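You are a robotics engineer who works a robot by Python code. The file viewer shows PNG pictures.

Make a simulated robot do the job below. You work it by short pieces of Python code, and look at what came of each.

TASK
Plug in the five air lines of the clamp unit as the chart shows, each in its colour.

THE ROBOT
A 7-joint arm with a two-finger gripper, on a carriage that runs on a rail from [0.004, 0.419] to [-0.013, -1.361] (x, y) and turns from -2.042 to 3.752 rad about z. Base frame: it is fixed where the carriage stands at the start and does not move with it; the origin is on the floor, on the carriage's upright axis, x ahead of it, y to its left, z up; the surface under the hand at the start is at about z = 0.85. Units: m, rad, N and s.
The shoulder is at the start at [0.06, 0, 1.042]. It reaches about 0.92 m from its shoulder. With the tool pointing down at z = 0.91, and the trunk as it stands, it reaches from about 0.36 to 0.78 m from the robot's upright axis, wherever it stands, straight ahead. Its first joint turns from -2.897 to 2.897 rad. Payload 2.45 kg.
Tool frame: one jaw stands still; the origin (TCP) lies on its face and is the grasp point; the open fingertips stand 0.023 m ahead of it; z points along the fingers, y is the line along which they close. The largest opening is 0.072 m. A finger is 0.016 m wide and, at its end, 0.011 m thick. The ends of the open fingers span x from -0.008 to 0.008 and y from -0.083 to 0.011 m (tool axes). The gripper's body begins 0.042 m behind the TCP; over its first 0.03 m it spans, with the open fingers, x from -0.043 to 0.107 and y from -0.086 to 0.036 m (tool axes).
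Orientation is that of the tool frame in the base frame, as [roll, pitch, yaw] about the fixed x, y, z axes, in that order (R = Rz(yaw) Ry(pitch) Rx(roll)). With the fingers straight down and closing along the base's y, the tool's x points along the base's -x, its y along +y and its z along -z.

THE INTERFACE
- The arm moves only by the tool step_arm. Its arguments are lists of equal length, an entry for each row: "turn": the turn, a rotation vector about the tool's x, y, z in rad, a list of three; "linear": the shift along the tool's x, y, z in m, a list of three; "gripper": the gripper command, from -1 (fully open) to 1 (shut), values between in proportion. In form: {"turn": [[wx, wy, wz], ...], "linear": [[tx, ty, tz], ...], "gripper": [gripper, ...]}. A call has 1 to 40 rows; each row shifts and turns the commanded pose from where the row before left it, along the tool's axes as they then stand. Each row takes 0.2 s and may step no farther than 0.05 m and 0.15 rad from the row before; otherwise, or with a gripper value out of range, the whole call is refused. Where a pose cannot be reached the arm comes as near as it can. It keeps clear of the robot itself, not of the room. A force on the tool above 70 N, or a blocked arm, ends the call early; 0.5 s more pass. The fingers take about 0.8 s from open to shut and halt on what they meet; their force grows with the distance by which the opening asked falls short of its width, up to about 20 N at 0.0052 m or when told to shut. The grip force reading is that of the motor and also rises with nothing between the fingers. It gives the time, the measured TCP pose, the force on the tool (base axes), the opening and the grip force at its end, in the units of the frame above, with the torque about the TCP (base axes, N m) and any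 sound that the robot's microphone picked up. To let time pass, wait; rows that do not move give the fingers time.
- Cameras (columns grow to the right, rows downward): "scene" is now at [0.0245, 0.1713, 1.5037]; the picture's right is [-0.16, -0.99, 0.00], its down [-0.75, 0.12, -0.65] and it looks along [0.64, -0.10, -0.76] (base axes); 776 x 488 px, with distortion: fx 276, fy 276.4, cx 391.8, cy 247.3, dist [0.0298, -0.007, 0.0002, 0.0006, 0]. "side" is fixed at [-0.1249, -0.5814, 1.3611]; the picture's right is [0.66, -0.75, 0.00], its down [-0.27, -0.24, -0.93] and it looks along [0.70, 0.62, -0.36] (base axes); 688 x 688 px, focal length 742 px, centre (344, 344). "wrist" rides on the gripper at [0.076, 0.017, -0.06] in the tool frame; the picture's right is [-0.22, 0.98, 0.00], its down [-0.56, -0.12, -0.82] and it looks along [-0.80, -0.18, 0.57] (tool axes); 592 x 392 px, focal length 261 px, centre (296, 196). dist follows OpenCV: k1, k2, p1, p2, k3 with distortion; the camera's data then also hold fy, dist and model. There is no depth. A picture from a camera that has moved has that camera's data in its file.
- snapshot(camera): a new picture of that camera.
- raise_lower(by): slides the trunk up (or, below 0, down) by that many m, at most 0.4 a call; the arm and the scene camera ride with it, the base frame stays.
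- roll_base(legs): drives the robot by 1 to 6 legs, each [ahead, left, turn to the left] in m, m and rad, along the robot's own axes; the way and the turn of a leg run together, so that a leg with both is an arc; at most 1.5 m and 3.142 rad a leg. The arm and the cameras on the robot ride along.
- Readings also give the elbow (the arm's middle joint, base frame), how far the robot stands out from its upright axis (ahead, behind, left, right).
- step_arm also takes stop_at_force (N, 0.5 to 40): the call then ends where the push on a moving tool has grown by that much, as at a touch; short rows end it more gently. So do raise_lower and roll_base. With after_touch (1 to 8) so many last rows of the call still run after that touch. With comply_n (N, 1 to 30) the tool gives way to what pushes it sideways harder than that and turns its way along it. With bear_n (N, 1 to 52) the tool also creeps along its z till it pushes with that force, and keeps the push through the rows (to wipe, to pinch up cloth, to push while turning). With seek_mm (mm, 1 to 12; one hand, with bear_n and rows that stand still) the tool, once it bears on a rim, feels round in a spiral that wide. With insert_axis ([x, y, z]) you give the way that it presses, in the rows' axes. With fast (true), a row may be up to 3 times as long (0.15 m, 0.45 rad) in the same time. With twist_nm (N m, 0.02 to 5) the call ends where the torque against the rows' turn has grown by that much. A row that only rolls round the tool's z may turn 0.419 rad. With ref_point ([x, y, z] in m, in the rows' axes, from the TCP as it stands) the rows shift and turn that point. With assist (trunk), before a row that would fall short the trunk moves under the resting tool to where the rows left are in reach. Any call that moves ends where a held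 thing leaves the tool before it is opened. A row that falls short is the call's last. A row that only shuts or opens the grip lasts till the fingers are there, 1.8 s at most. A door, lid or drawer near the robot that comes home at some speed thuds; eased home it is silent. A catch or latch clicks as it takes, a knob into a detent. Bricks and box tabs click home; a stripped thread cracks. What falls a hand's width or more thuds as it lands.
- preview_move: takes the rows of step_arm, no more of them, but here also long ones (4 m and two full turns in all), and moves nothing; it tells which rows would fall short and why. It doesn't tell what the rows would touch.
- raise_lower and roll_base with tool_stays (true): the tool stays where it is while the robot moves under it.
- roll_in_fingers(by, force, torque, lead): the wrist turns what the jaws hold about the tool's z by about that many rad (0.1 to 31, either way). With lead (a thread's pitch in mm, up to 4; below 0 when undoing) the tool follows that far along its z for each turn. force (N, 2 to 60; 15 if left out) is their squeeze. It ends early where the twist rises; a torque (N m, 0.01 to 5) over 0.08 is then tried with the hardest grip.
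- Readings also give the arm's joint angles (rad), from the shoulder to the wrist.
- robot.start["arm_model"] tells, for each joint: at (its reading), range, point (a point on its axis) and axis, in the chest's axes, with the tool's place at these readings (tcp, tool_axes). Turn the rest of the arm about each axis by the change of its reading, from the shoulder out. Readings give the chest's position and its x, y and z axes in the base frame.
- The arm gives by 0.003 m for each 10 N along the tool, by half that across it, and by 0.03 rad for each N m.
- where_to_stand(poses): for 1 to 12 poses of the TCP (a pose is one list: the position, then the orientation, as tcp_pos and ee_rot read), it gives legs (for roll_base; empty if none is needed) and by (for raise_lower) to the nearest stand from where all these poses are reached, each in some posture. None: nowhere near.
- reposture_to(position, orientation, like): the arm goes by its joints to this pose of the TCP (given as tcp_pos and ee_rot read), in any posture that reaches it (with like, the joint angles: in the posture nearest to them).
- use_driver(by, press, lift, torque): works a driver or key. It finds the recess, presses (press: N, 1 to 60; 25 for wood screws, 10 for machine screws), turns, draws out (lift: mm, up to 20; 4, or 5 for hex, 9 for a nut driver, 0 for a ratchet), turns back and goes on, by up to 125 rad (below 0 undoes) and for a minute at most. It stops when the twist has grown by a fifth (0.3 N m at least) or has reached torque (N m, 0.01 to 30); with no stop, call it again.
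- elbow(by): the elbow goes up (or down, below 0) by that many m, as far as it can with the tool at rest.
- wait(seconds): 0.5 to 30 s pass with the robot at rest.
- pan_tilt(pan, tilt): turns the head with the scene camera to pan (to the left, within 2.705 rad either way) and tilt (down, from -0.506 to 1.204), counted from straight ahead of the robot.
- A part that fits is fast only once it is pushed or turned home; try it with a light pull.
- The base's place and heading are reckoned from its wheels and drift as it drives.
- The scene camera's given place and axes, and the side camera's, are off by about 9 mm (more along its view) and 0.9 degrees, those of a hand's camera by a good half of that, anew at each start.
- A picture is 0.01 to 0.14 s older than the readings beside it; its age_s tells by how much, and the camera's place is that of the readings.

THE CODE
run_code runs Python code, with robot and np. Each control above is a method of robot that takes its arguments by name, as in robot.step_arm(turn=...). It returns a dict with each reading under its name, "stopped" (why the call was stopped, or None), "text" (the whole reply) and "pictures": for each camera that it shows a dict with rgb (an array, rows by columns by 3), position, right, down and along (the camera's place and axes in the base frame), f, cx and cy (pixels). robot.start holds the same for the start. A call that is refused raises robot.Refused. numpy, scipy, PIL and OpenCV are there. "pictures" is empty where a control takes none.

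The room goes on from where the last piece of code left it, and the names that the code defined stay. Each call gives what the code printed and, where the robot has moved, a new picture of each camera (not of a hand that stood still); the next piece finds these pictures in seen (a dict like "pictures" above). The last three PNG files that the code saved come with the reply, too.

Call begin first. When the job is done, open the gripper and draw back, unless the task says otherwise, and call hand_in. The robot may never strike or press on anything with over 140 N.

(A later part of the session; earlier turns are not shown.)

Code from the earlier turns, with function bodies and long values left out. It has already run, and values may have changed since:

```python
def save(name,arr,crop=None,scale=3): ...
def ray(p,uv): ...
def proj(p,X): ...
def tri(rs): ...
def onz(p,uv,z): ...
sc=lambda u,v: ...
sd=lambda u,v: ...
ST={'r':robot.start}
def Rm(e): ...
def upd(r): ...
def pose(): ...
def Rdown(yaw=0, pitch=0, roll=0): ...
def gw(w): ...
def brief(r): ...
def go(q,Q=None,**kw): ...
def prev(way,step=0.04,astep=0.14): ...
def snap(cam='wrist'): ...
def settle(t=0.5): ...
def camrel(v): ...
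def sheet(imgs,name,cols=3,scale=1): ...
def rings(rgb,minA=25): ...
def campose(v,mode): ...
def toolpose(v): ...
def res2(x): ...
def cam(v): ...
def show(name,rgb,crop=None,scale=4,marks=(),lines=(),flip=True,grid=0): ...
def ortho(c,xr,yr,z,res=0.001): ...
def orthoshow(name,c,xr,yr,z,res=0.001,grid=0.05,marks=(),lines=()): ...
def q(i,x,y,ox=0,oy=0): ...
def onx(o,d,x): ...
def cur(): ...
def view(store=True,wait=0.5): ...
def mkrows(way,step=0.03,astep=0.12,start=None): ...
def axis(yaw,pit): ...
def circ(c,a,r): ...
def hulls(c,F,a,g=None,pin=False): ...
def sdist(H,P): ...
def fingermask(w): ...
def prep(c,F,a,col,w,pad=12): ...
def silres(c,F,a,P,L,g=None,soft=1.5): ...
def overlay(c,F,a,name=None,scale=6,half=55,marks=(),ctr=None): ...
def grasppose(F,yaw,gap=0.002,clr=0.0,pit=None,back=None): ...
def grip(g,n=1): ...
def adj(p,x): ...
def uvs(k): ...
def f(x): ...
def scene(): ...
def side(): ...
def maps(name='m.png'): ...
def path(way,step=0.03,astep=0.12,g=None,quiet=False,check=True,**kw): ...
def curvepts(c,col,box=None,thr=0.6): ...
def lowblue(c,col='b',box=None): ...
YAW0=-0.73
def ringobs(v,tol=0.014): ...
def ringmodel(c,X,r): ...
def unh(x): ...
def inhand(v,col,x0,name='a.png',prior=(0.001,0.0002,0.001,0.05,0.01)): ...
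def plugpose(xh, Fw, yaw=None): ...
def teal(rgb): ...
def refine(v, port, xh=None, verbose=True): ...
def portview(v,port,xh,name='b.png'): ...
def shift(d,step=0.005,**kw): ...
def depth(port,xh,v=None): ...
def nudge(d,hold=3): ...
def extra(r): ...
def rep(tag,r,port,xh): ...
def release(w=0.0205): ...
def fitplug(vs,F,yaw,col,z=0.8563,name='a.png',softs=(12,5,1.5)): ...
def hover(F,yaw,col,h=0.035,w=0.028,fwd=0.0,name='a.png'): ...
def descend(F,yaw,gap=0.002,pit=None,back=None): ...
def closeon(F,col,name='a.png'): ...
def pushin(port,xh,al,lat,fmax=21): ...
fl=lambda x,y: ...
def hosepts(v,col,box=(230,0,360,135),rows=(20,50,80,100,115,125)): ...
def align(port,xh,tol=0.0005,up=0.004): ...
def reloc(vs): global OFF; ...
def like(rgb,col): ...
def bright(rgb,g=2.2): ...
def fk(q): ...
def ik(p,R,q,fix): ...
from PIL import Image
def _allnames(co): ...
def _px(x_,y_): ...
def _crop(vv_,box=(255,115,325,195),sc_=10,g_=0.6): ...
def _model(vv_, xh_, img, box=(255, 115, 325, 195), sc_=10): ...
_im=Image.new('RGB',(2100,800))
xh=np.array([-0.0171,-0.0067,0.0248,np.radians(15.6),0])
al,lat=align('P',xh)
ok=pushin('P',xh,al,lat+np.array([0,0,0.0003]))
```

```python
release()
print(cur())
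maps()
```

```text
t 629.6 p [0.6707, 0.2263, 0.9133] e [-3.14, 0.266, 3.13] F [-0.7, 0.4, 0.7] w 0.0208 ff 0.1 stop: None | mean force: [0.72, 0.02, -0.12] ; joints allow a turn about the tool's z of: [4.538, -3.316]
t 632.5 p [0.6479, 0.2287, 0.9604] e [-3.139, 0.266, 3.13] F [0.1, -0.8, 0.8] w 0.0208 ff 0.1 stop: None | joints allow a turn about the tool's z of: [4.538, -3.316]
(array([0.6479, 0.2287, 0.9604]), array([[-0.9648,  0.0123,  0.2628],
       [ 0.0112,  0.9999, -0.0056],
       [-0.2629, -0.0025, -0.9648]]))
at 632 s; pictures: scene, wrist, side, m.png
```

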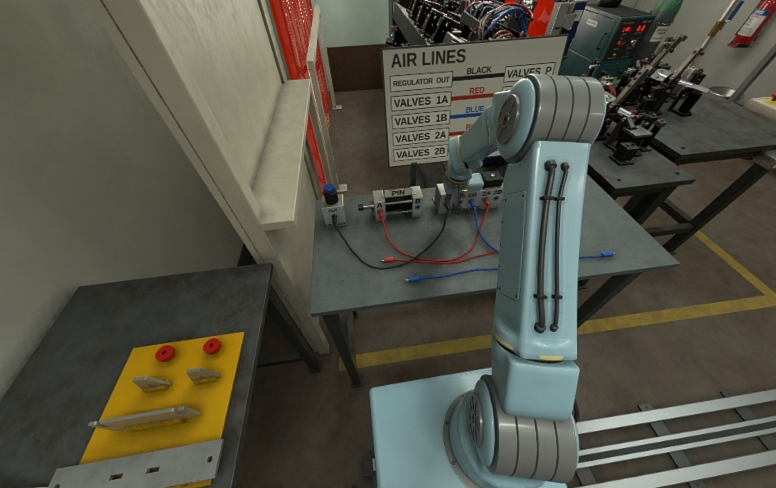

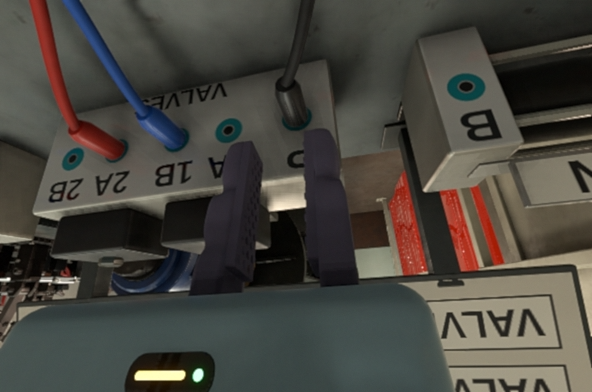

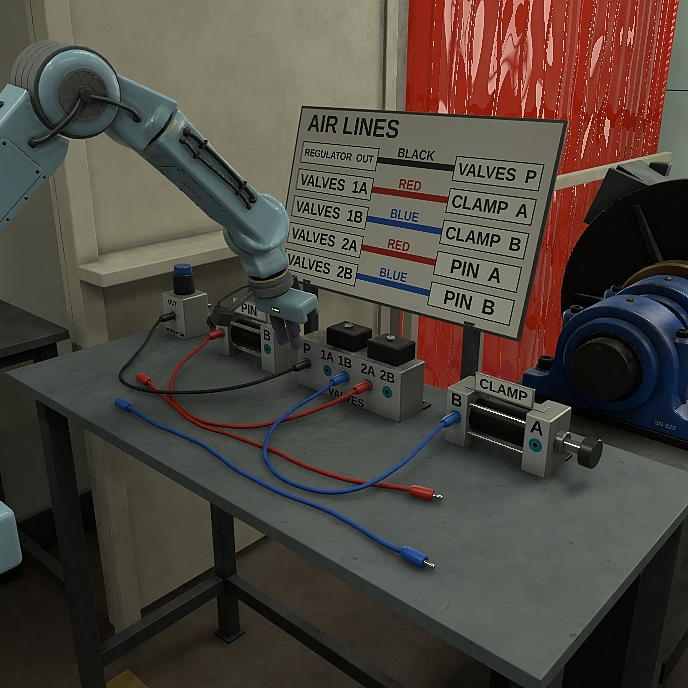

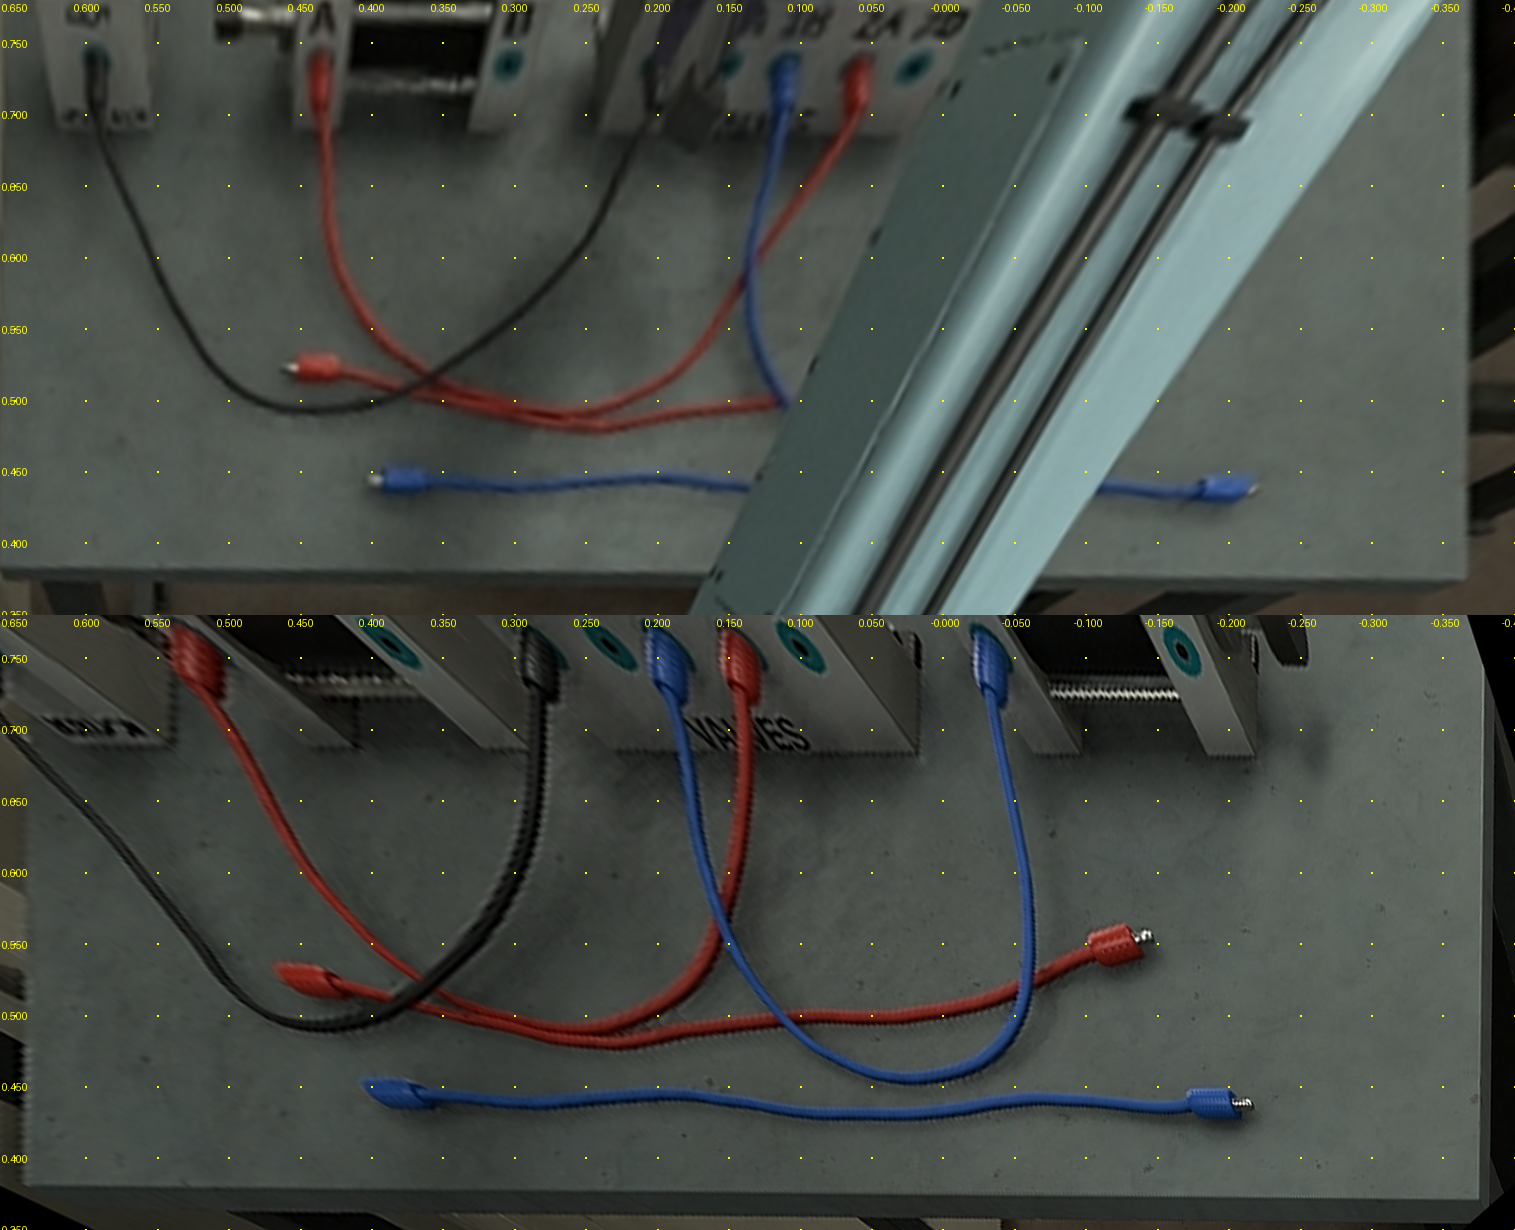

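```python
v=view()
r=path([(np.array([0.58,0.23,0.975]),Rdown(0,14))],g=gw(0.028))
r=upd(robot.roll_base(legs=[[0,-0.36,0]])); print(ST['r']['robot x, y, heading'])
v=view(); print(cur())
reloc([v])
r=path([(np.array([0.55,-0.11,0.945]),Rdown(-73,14))])
v=view()
Fp,yp=fitplug([v],np.array([0.552,-0.137,0.8563]),-73,'r')
```

```text
t 634.2 p [0.5791, 0.2305, 0.9752] e [-3.141, 0.248, 3.137] F [-0.4, -0.2, -0.5] w 0.0275 ff 0.0 stop: None | joints allow a turn about the tool's z of: [5.411, -3.491]
[-0.0002, -0.0442, -0.003]
(array([ 0.5759, -0.1365,  0.9759]), array([[-0.9697,  0.0095,  0.2442],
       [ 0.0093,  1.    , -0.0021],
       [-0.2442,  0.0003, -0.9697]]))
['2B', 'CLA'] [ 0.2063 -0.0442 -0.481 ]
OFF [ 0.0002 -0.     -0.    ]
t 640.0 p [0.5512, -0.1099, 0.9451] e [3.136, 0.246, 1.864] F [0.0, 0.4, 0.2] w 0.0275 ff 0.1 stop: None | joints allow a turn about the tool's z of: [4.189, -4.712]
plug [ 0.5516 -0.136   0.8563] yaw -72.1 cost 29.0
at 640 s; pictures: scene, wrist, side, a.png
```

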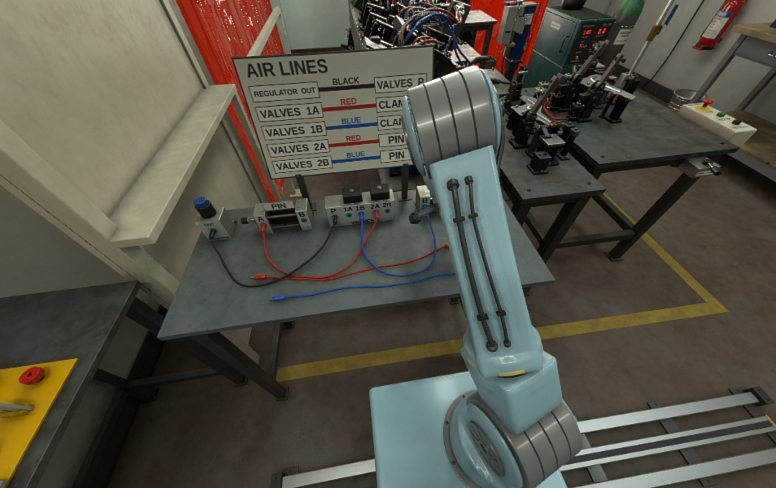

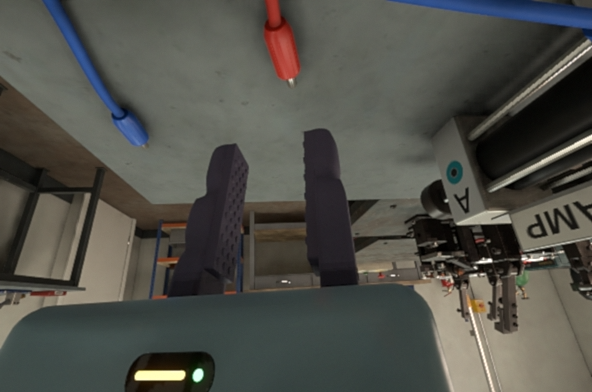

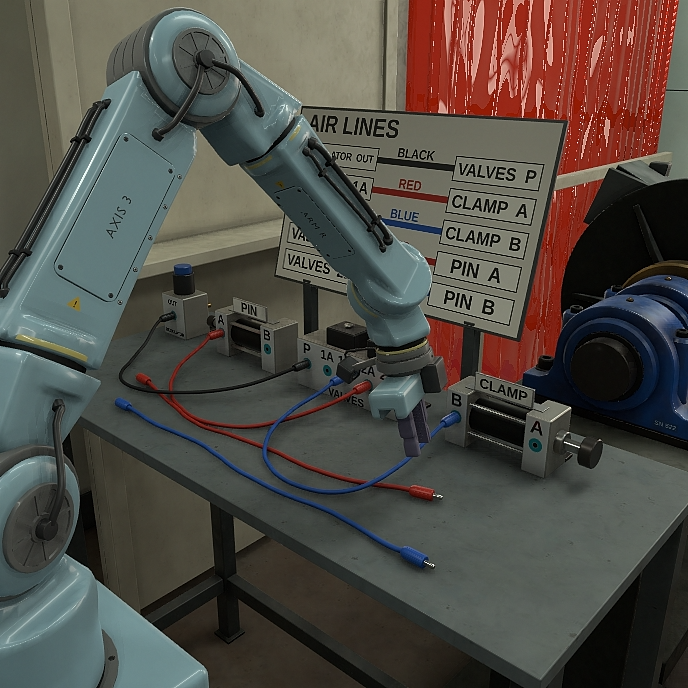

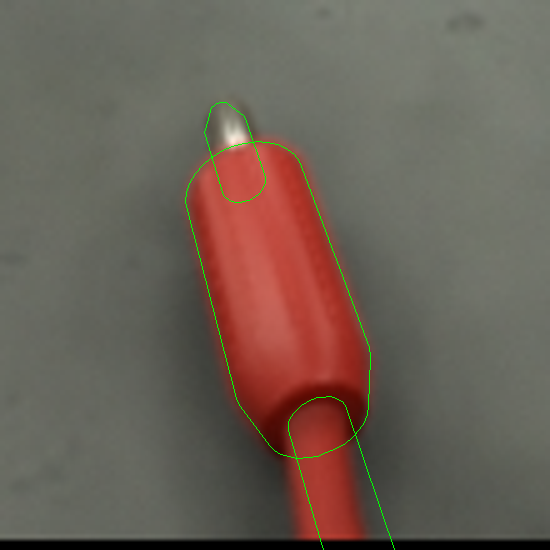

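```python
Fp,yp=hover(Fp,yp,'r',h=0.026,name='b.png')
if descend(Fp,yp):
    xe,xf,vg=closeon(Fp,'r')
    print(xe,xf)
```

```text
plug [ 0.55   -0.1387  0.8563] yaw -72.7 cost 24.9
before touch [-0.8074  0.3144  2.7157]
t 646.6 p [0.5514, -0.114, 0.8761] e [3.141, 0.279, 1.87] F [-0.3, 0.2, 0.2] w 0.0275 ff 0.1 stop: stopped in row 8: the force on the tool changed by as much as was asked; the commanded pose now lies on the row's line, as far along as the tool got | joints allow a turn about the tool's z of: [3.316, -4.887] ; stopped in row 8: the force on the tool changed by as much as was asked; the commanded pose now lies on the row's line, as far along as the tool got
at touch [ 0.1893 -0.3955  0.7898]
t 647.9 p [0.5514, -0.1141, 0.8761] e [3.141, 0.279, 1.87] F [0.3, 0.2, 1.0] w 0.0136 ff 19.8 stop: None | mean force: [0.19, -0.19, -0.12] ; joints allow a turn about the tool's z of: [3.316, -4.887]
expected in hand [-0.0174 -0.0068  0.0248] 16.015498951208883
in hand F [-0.0169 -0.007   0.0236] pitch 15.9 yaw 0.0 cost 29.8
[-0.0174 -0.0068  0.0248  0.2795  0.    ] [-0.0169 -0.007   0.0236  0.2779  0.0006]
at 648 s; pictures: scene, wrist, side, b.png, a.png
```

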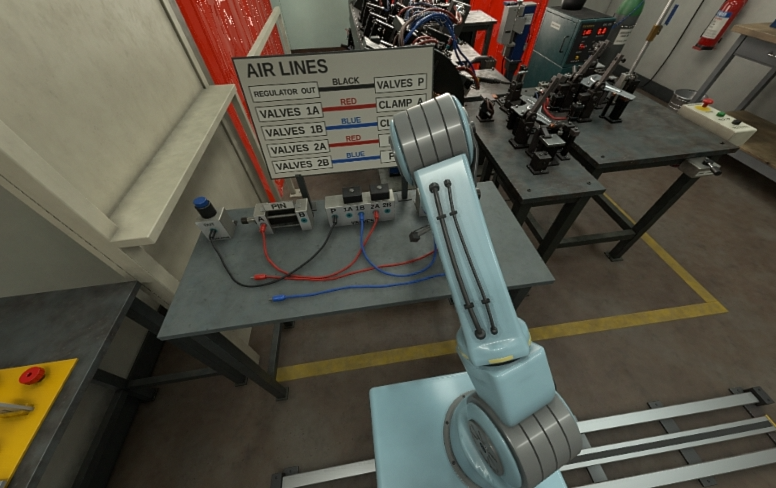

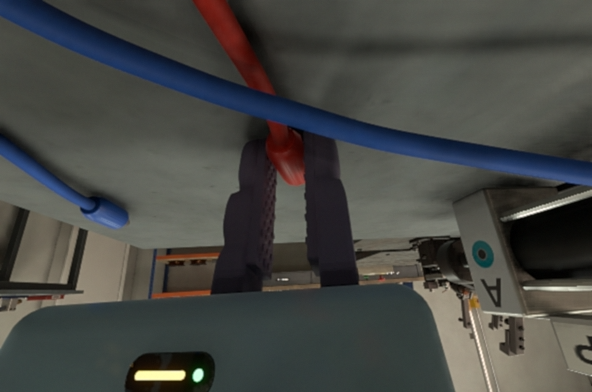

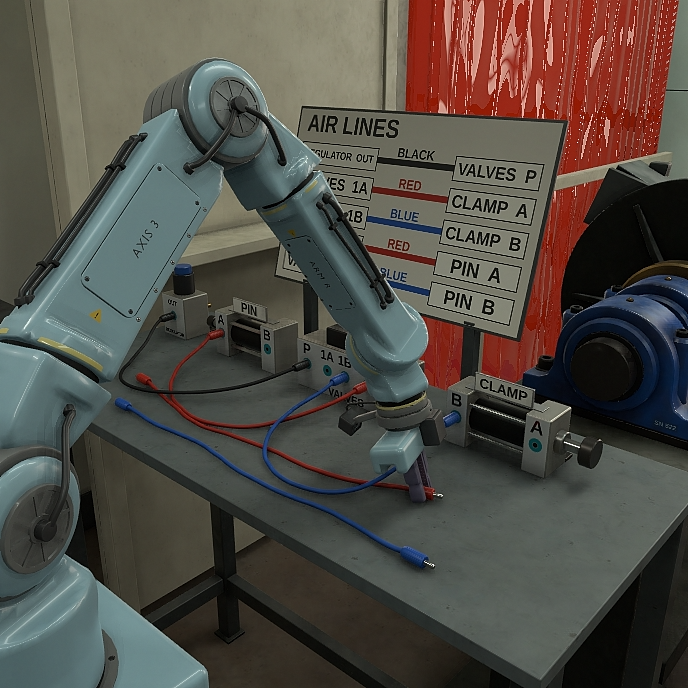

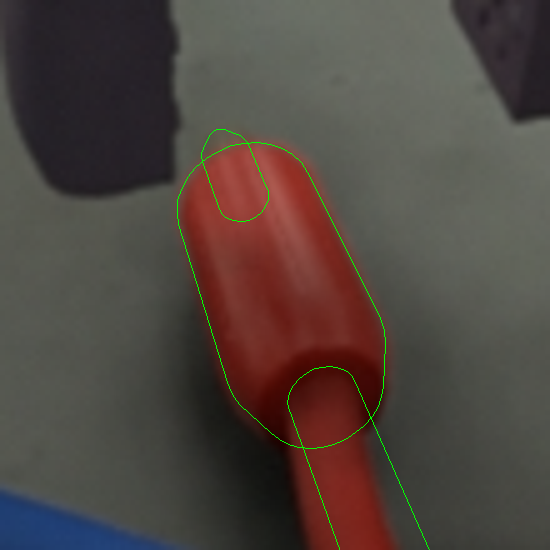

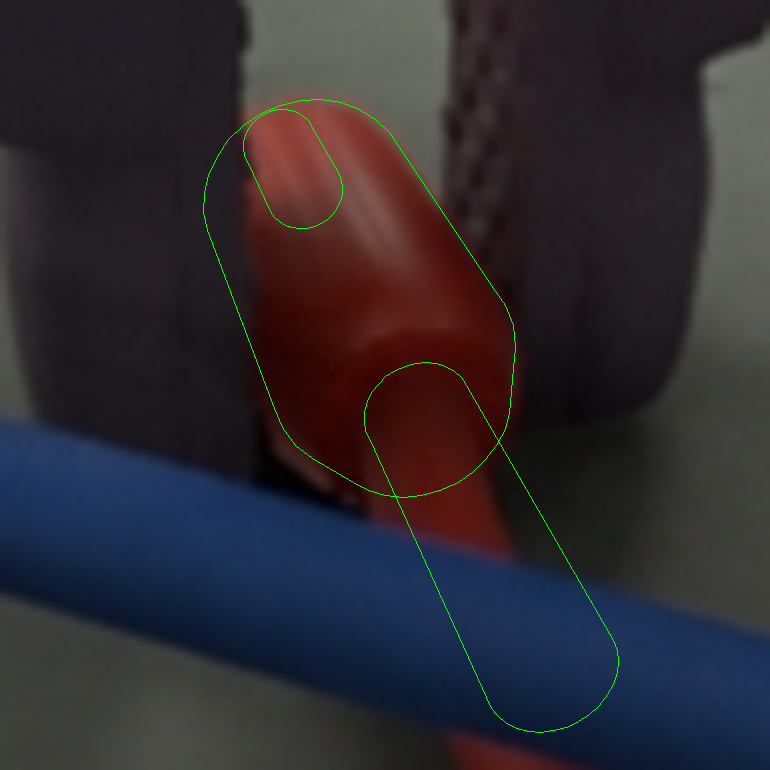

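```python
xh=np.array([-0.0171,-0.0068,0.0242,np.radians(16),0])
v=view()
_p,_R=cur()
r=path([(_p+[0,-0.004,0.006],_R),(np.array([0.535,-0.19,0.883]),Rdown(-85,16)),(np.array([0.515,-0.25,0.883]),Rdown(-90,16))],step=0.02,stop_at_force=4)
v=view()
maps()
```

```text
t 655.1 p [0.5147, -0.2506, 0.8804] e [3.141, 0.279, 1.575] F [0.1, -0.1, 0.2] w 0.0136 ff 20.1 stop: None | joints allow a turn about the tool's z of: [3.84, -4.887]
at 657 s; pictures: scene, wrist, side, m.png
```

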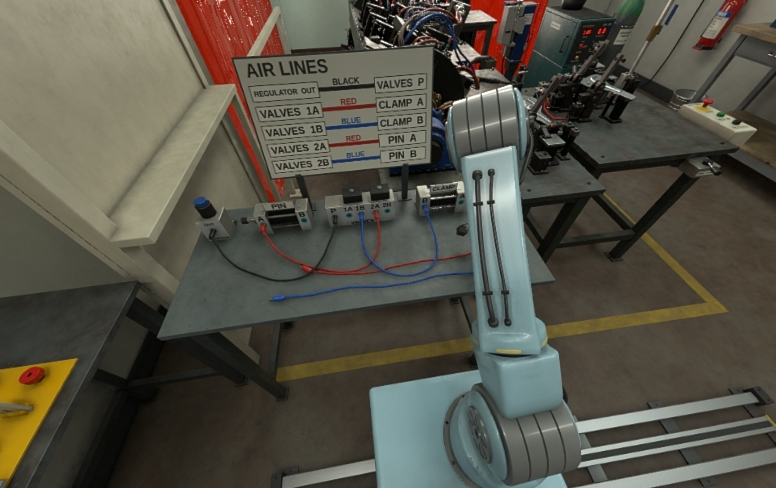

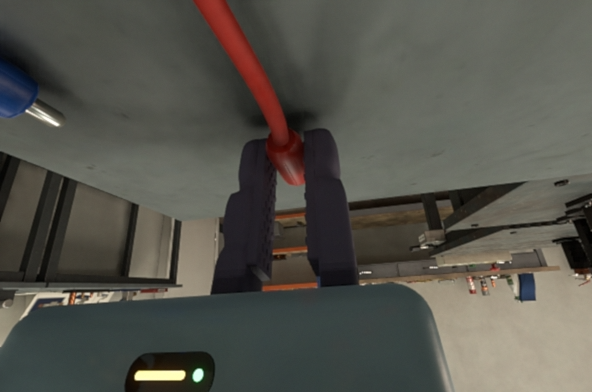

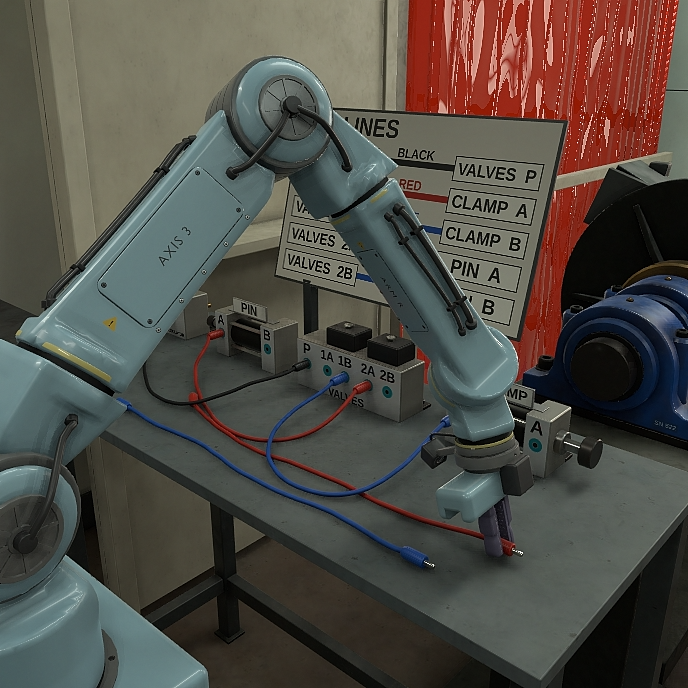

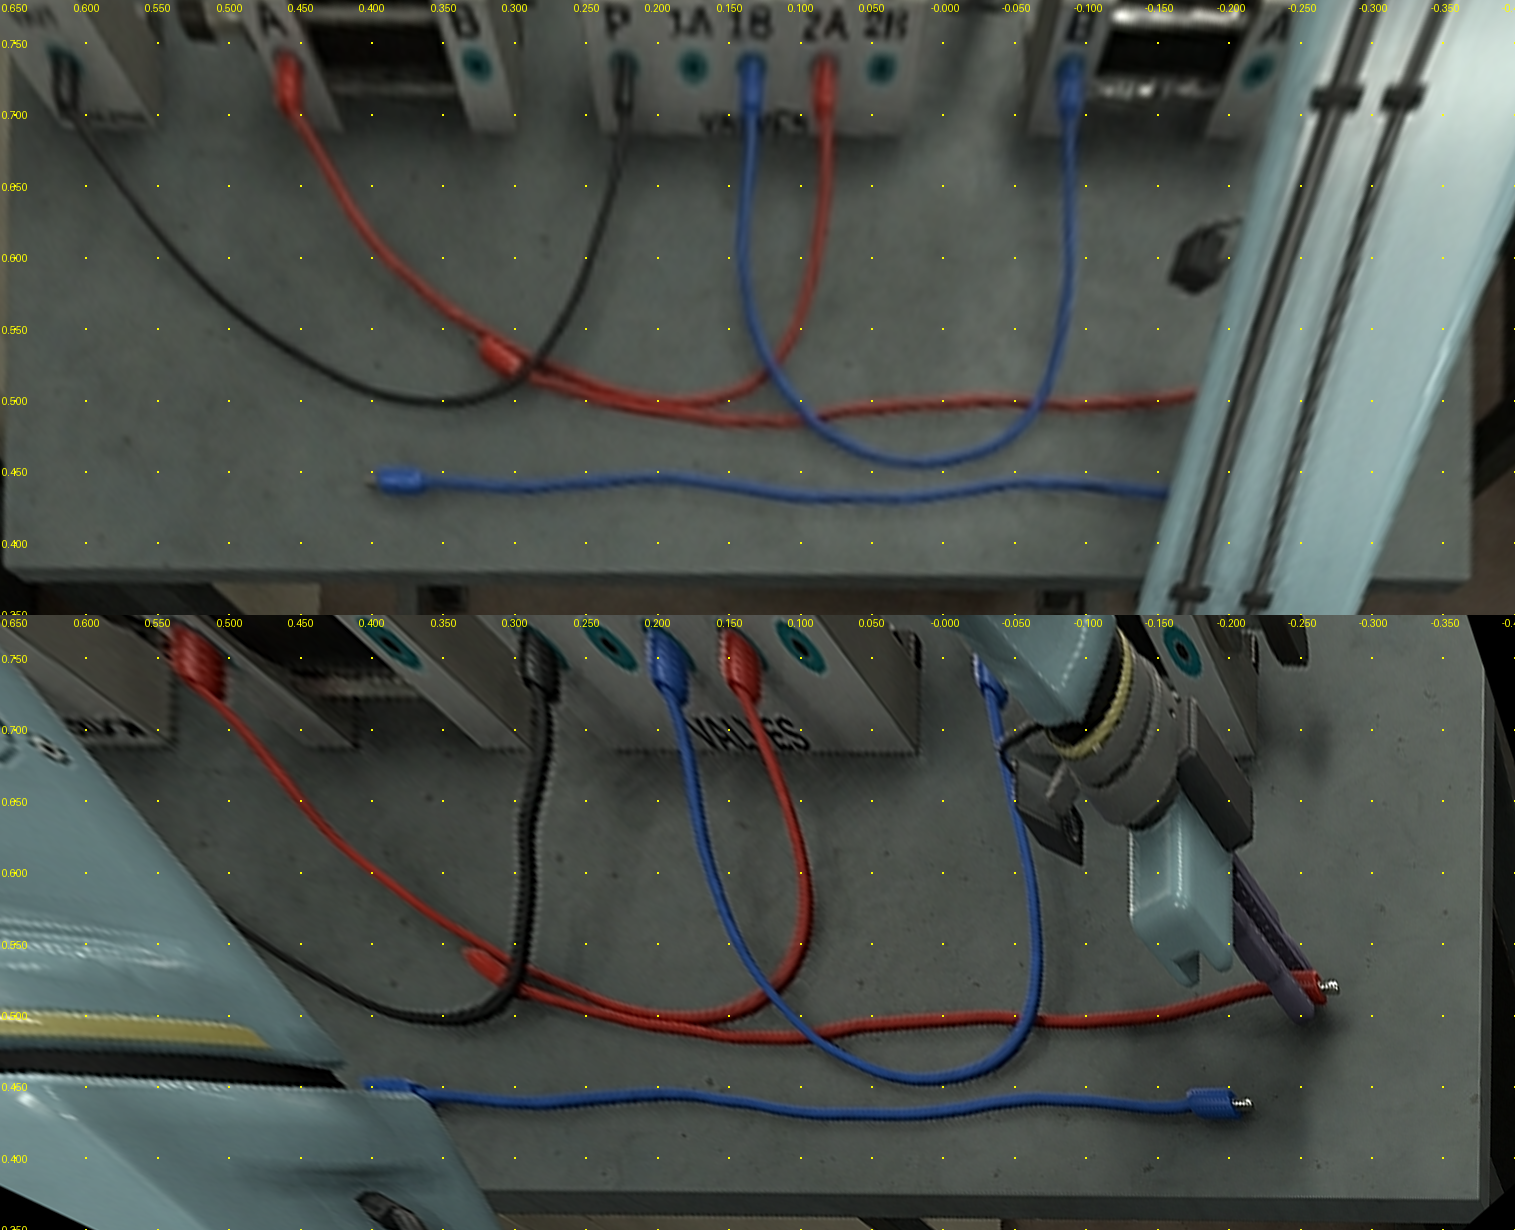

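```python
r=path([(np.array([0.50,-0.30,0.883]),Rdown(-90,16))],step=0.02,stop_at_force=3)
v=view()
maps()
```

```text
t 659.9 p [0.5018, -0.302, 0.8851] e [-3.139, 0.277, 1.57] F [-0.5, 0.5, -0.6] w 0.0136 ff 20.4 stop: None | joints allow a turn about the tool's z of: [3.84, -4.887]
at 660 s; pictures: scene, wrist, side, m.png
```

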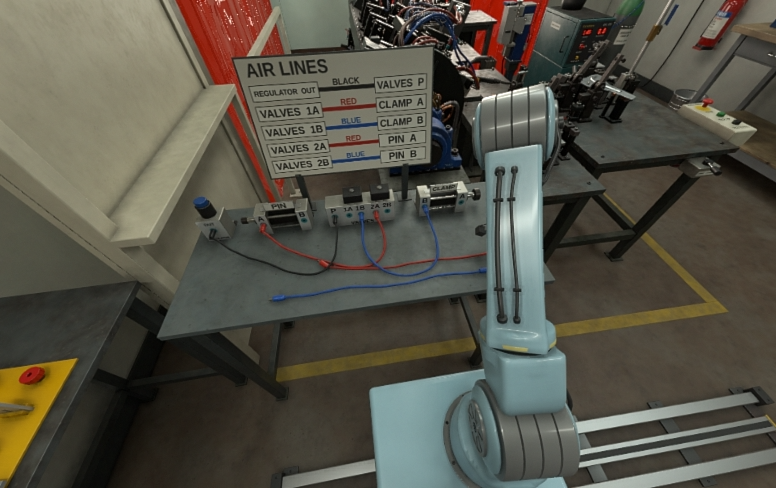

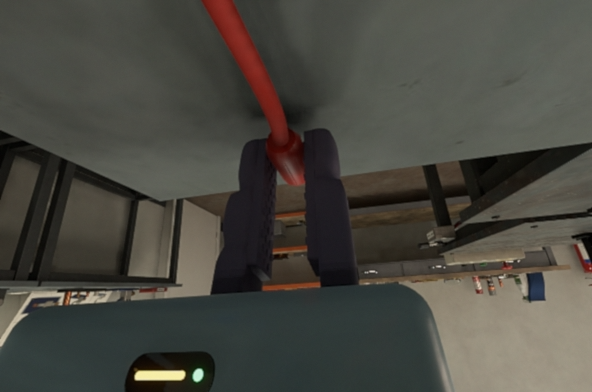

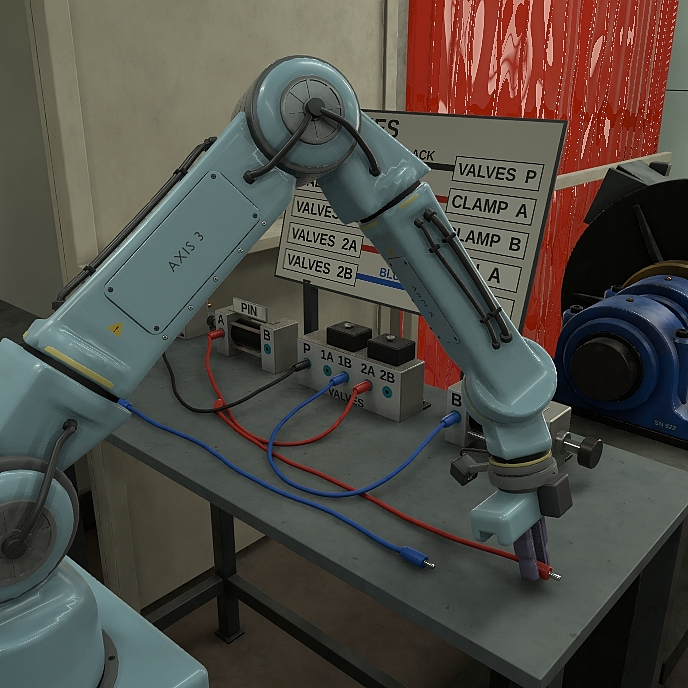

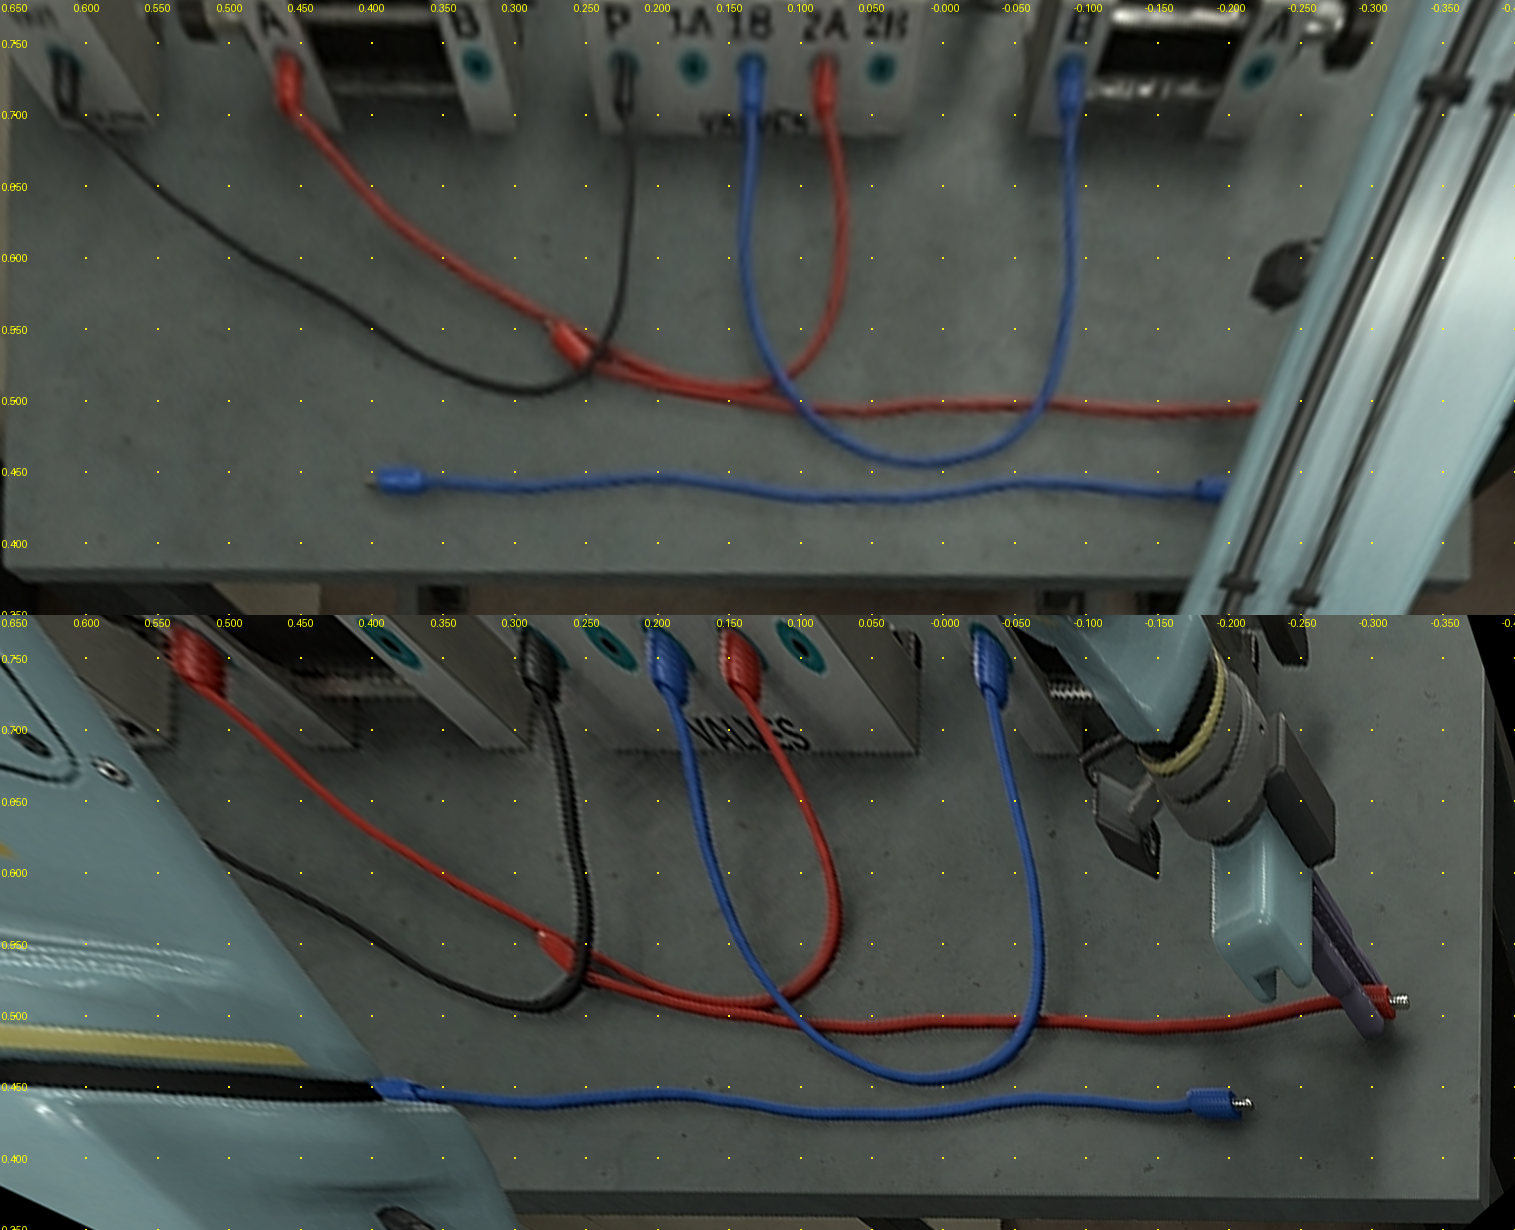

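```python
r=path([(np.array([0.49,-0.342,0.883]),Rdown(-90,16))],step=0.01,stop_at_force=2.5)
v=view(); print(ST['r'].get('mean force'))
maps()
```

```text
t 662.6 p [0.4896, -0.3397, 0.8836] e [-3.139, 0.277, 1.57] F [0.1, -0.2, 0.1] w 0.0136 ff 20.5 stop: None | joints allow a turn about the tool's z of: [3.491, -4.712]
[0.09, 0.19, -0.74]
at 663 s; pictures: scene, wrist, side, m.png
```

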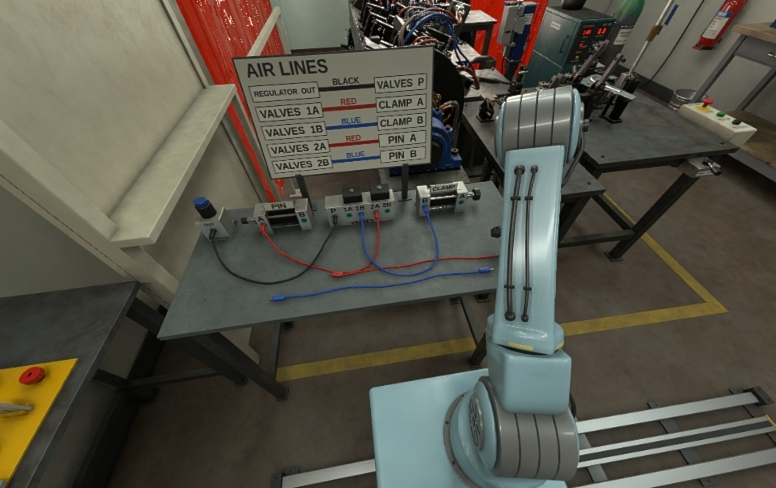

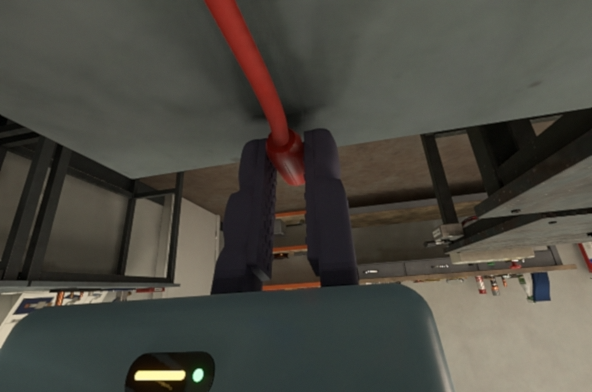

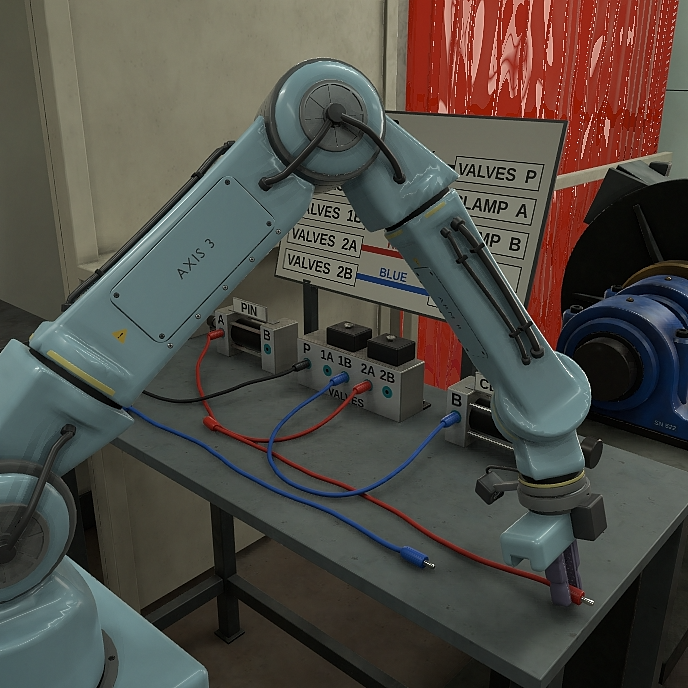

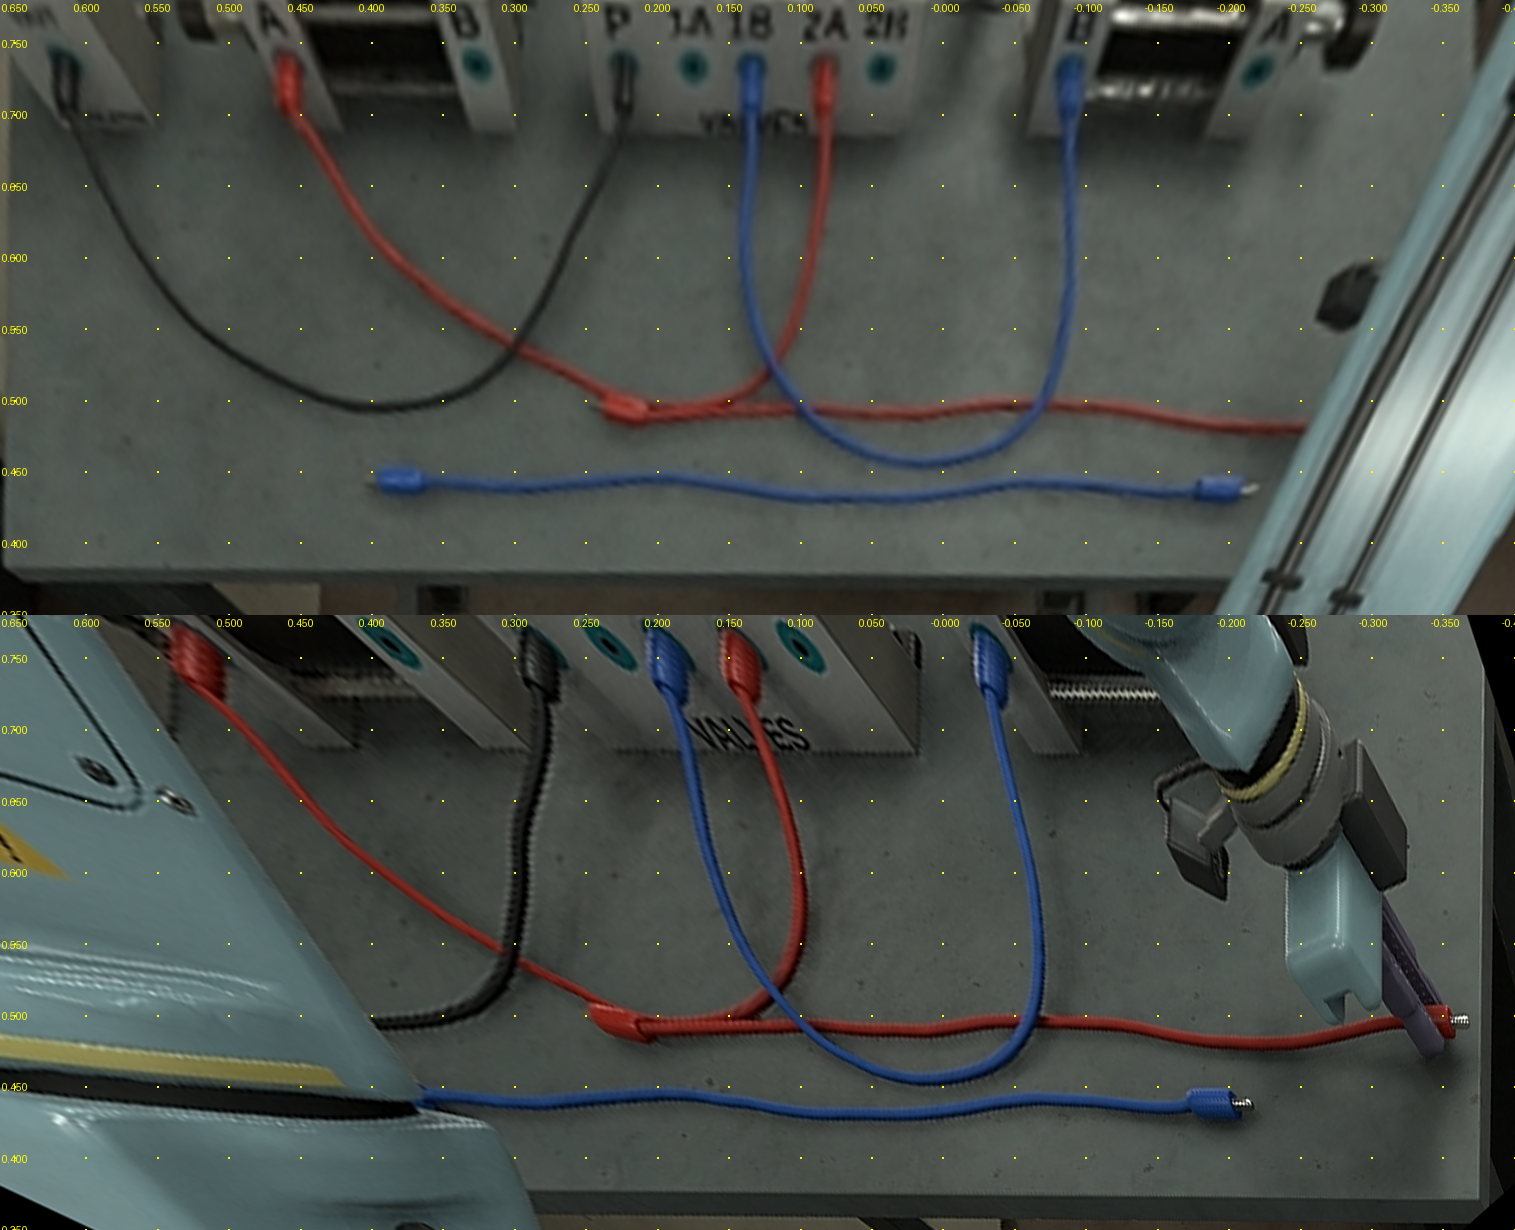

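```python
r=path([(np.array([0.54,-0.325,0.895]),Rdown(-70,16)),(np.array([0.585,-0.28,0.91]),Rdown(-35,16)),(np.array([0.61,-0.23,0.922]),Rdown(YAW0,16))],step=0.015,astep=0.08)
v=view(); reloc([v])
maps()
```

```text
t 667.9 p [0.61, -0.2312, 0.9208] e [3.141, 0.28, 3.129] F [0.4, -0.3, 0.0] w 0.0136 ff 19.8 stop: None | joints allow a turn about the tool's z of: [4.712, -3.316]
['CLA'] [ 0.4223 -0.7902 -0.3043]
OFF [ 0.0004 -0.0008 -0.    ]
at 668 s; pictures: scene, wrist, side, m.png
```

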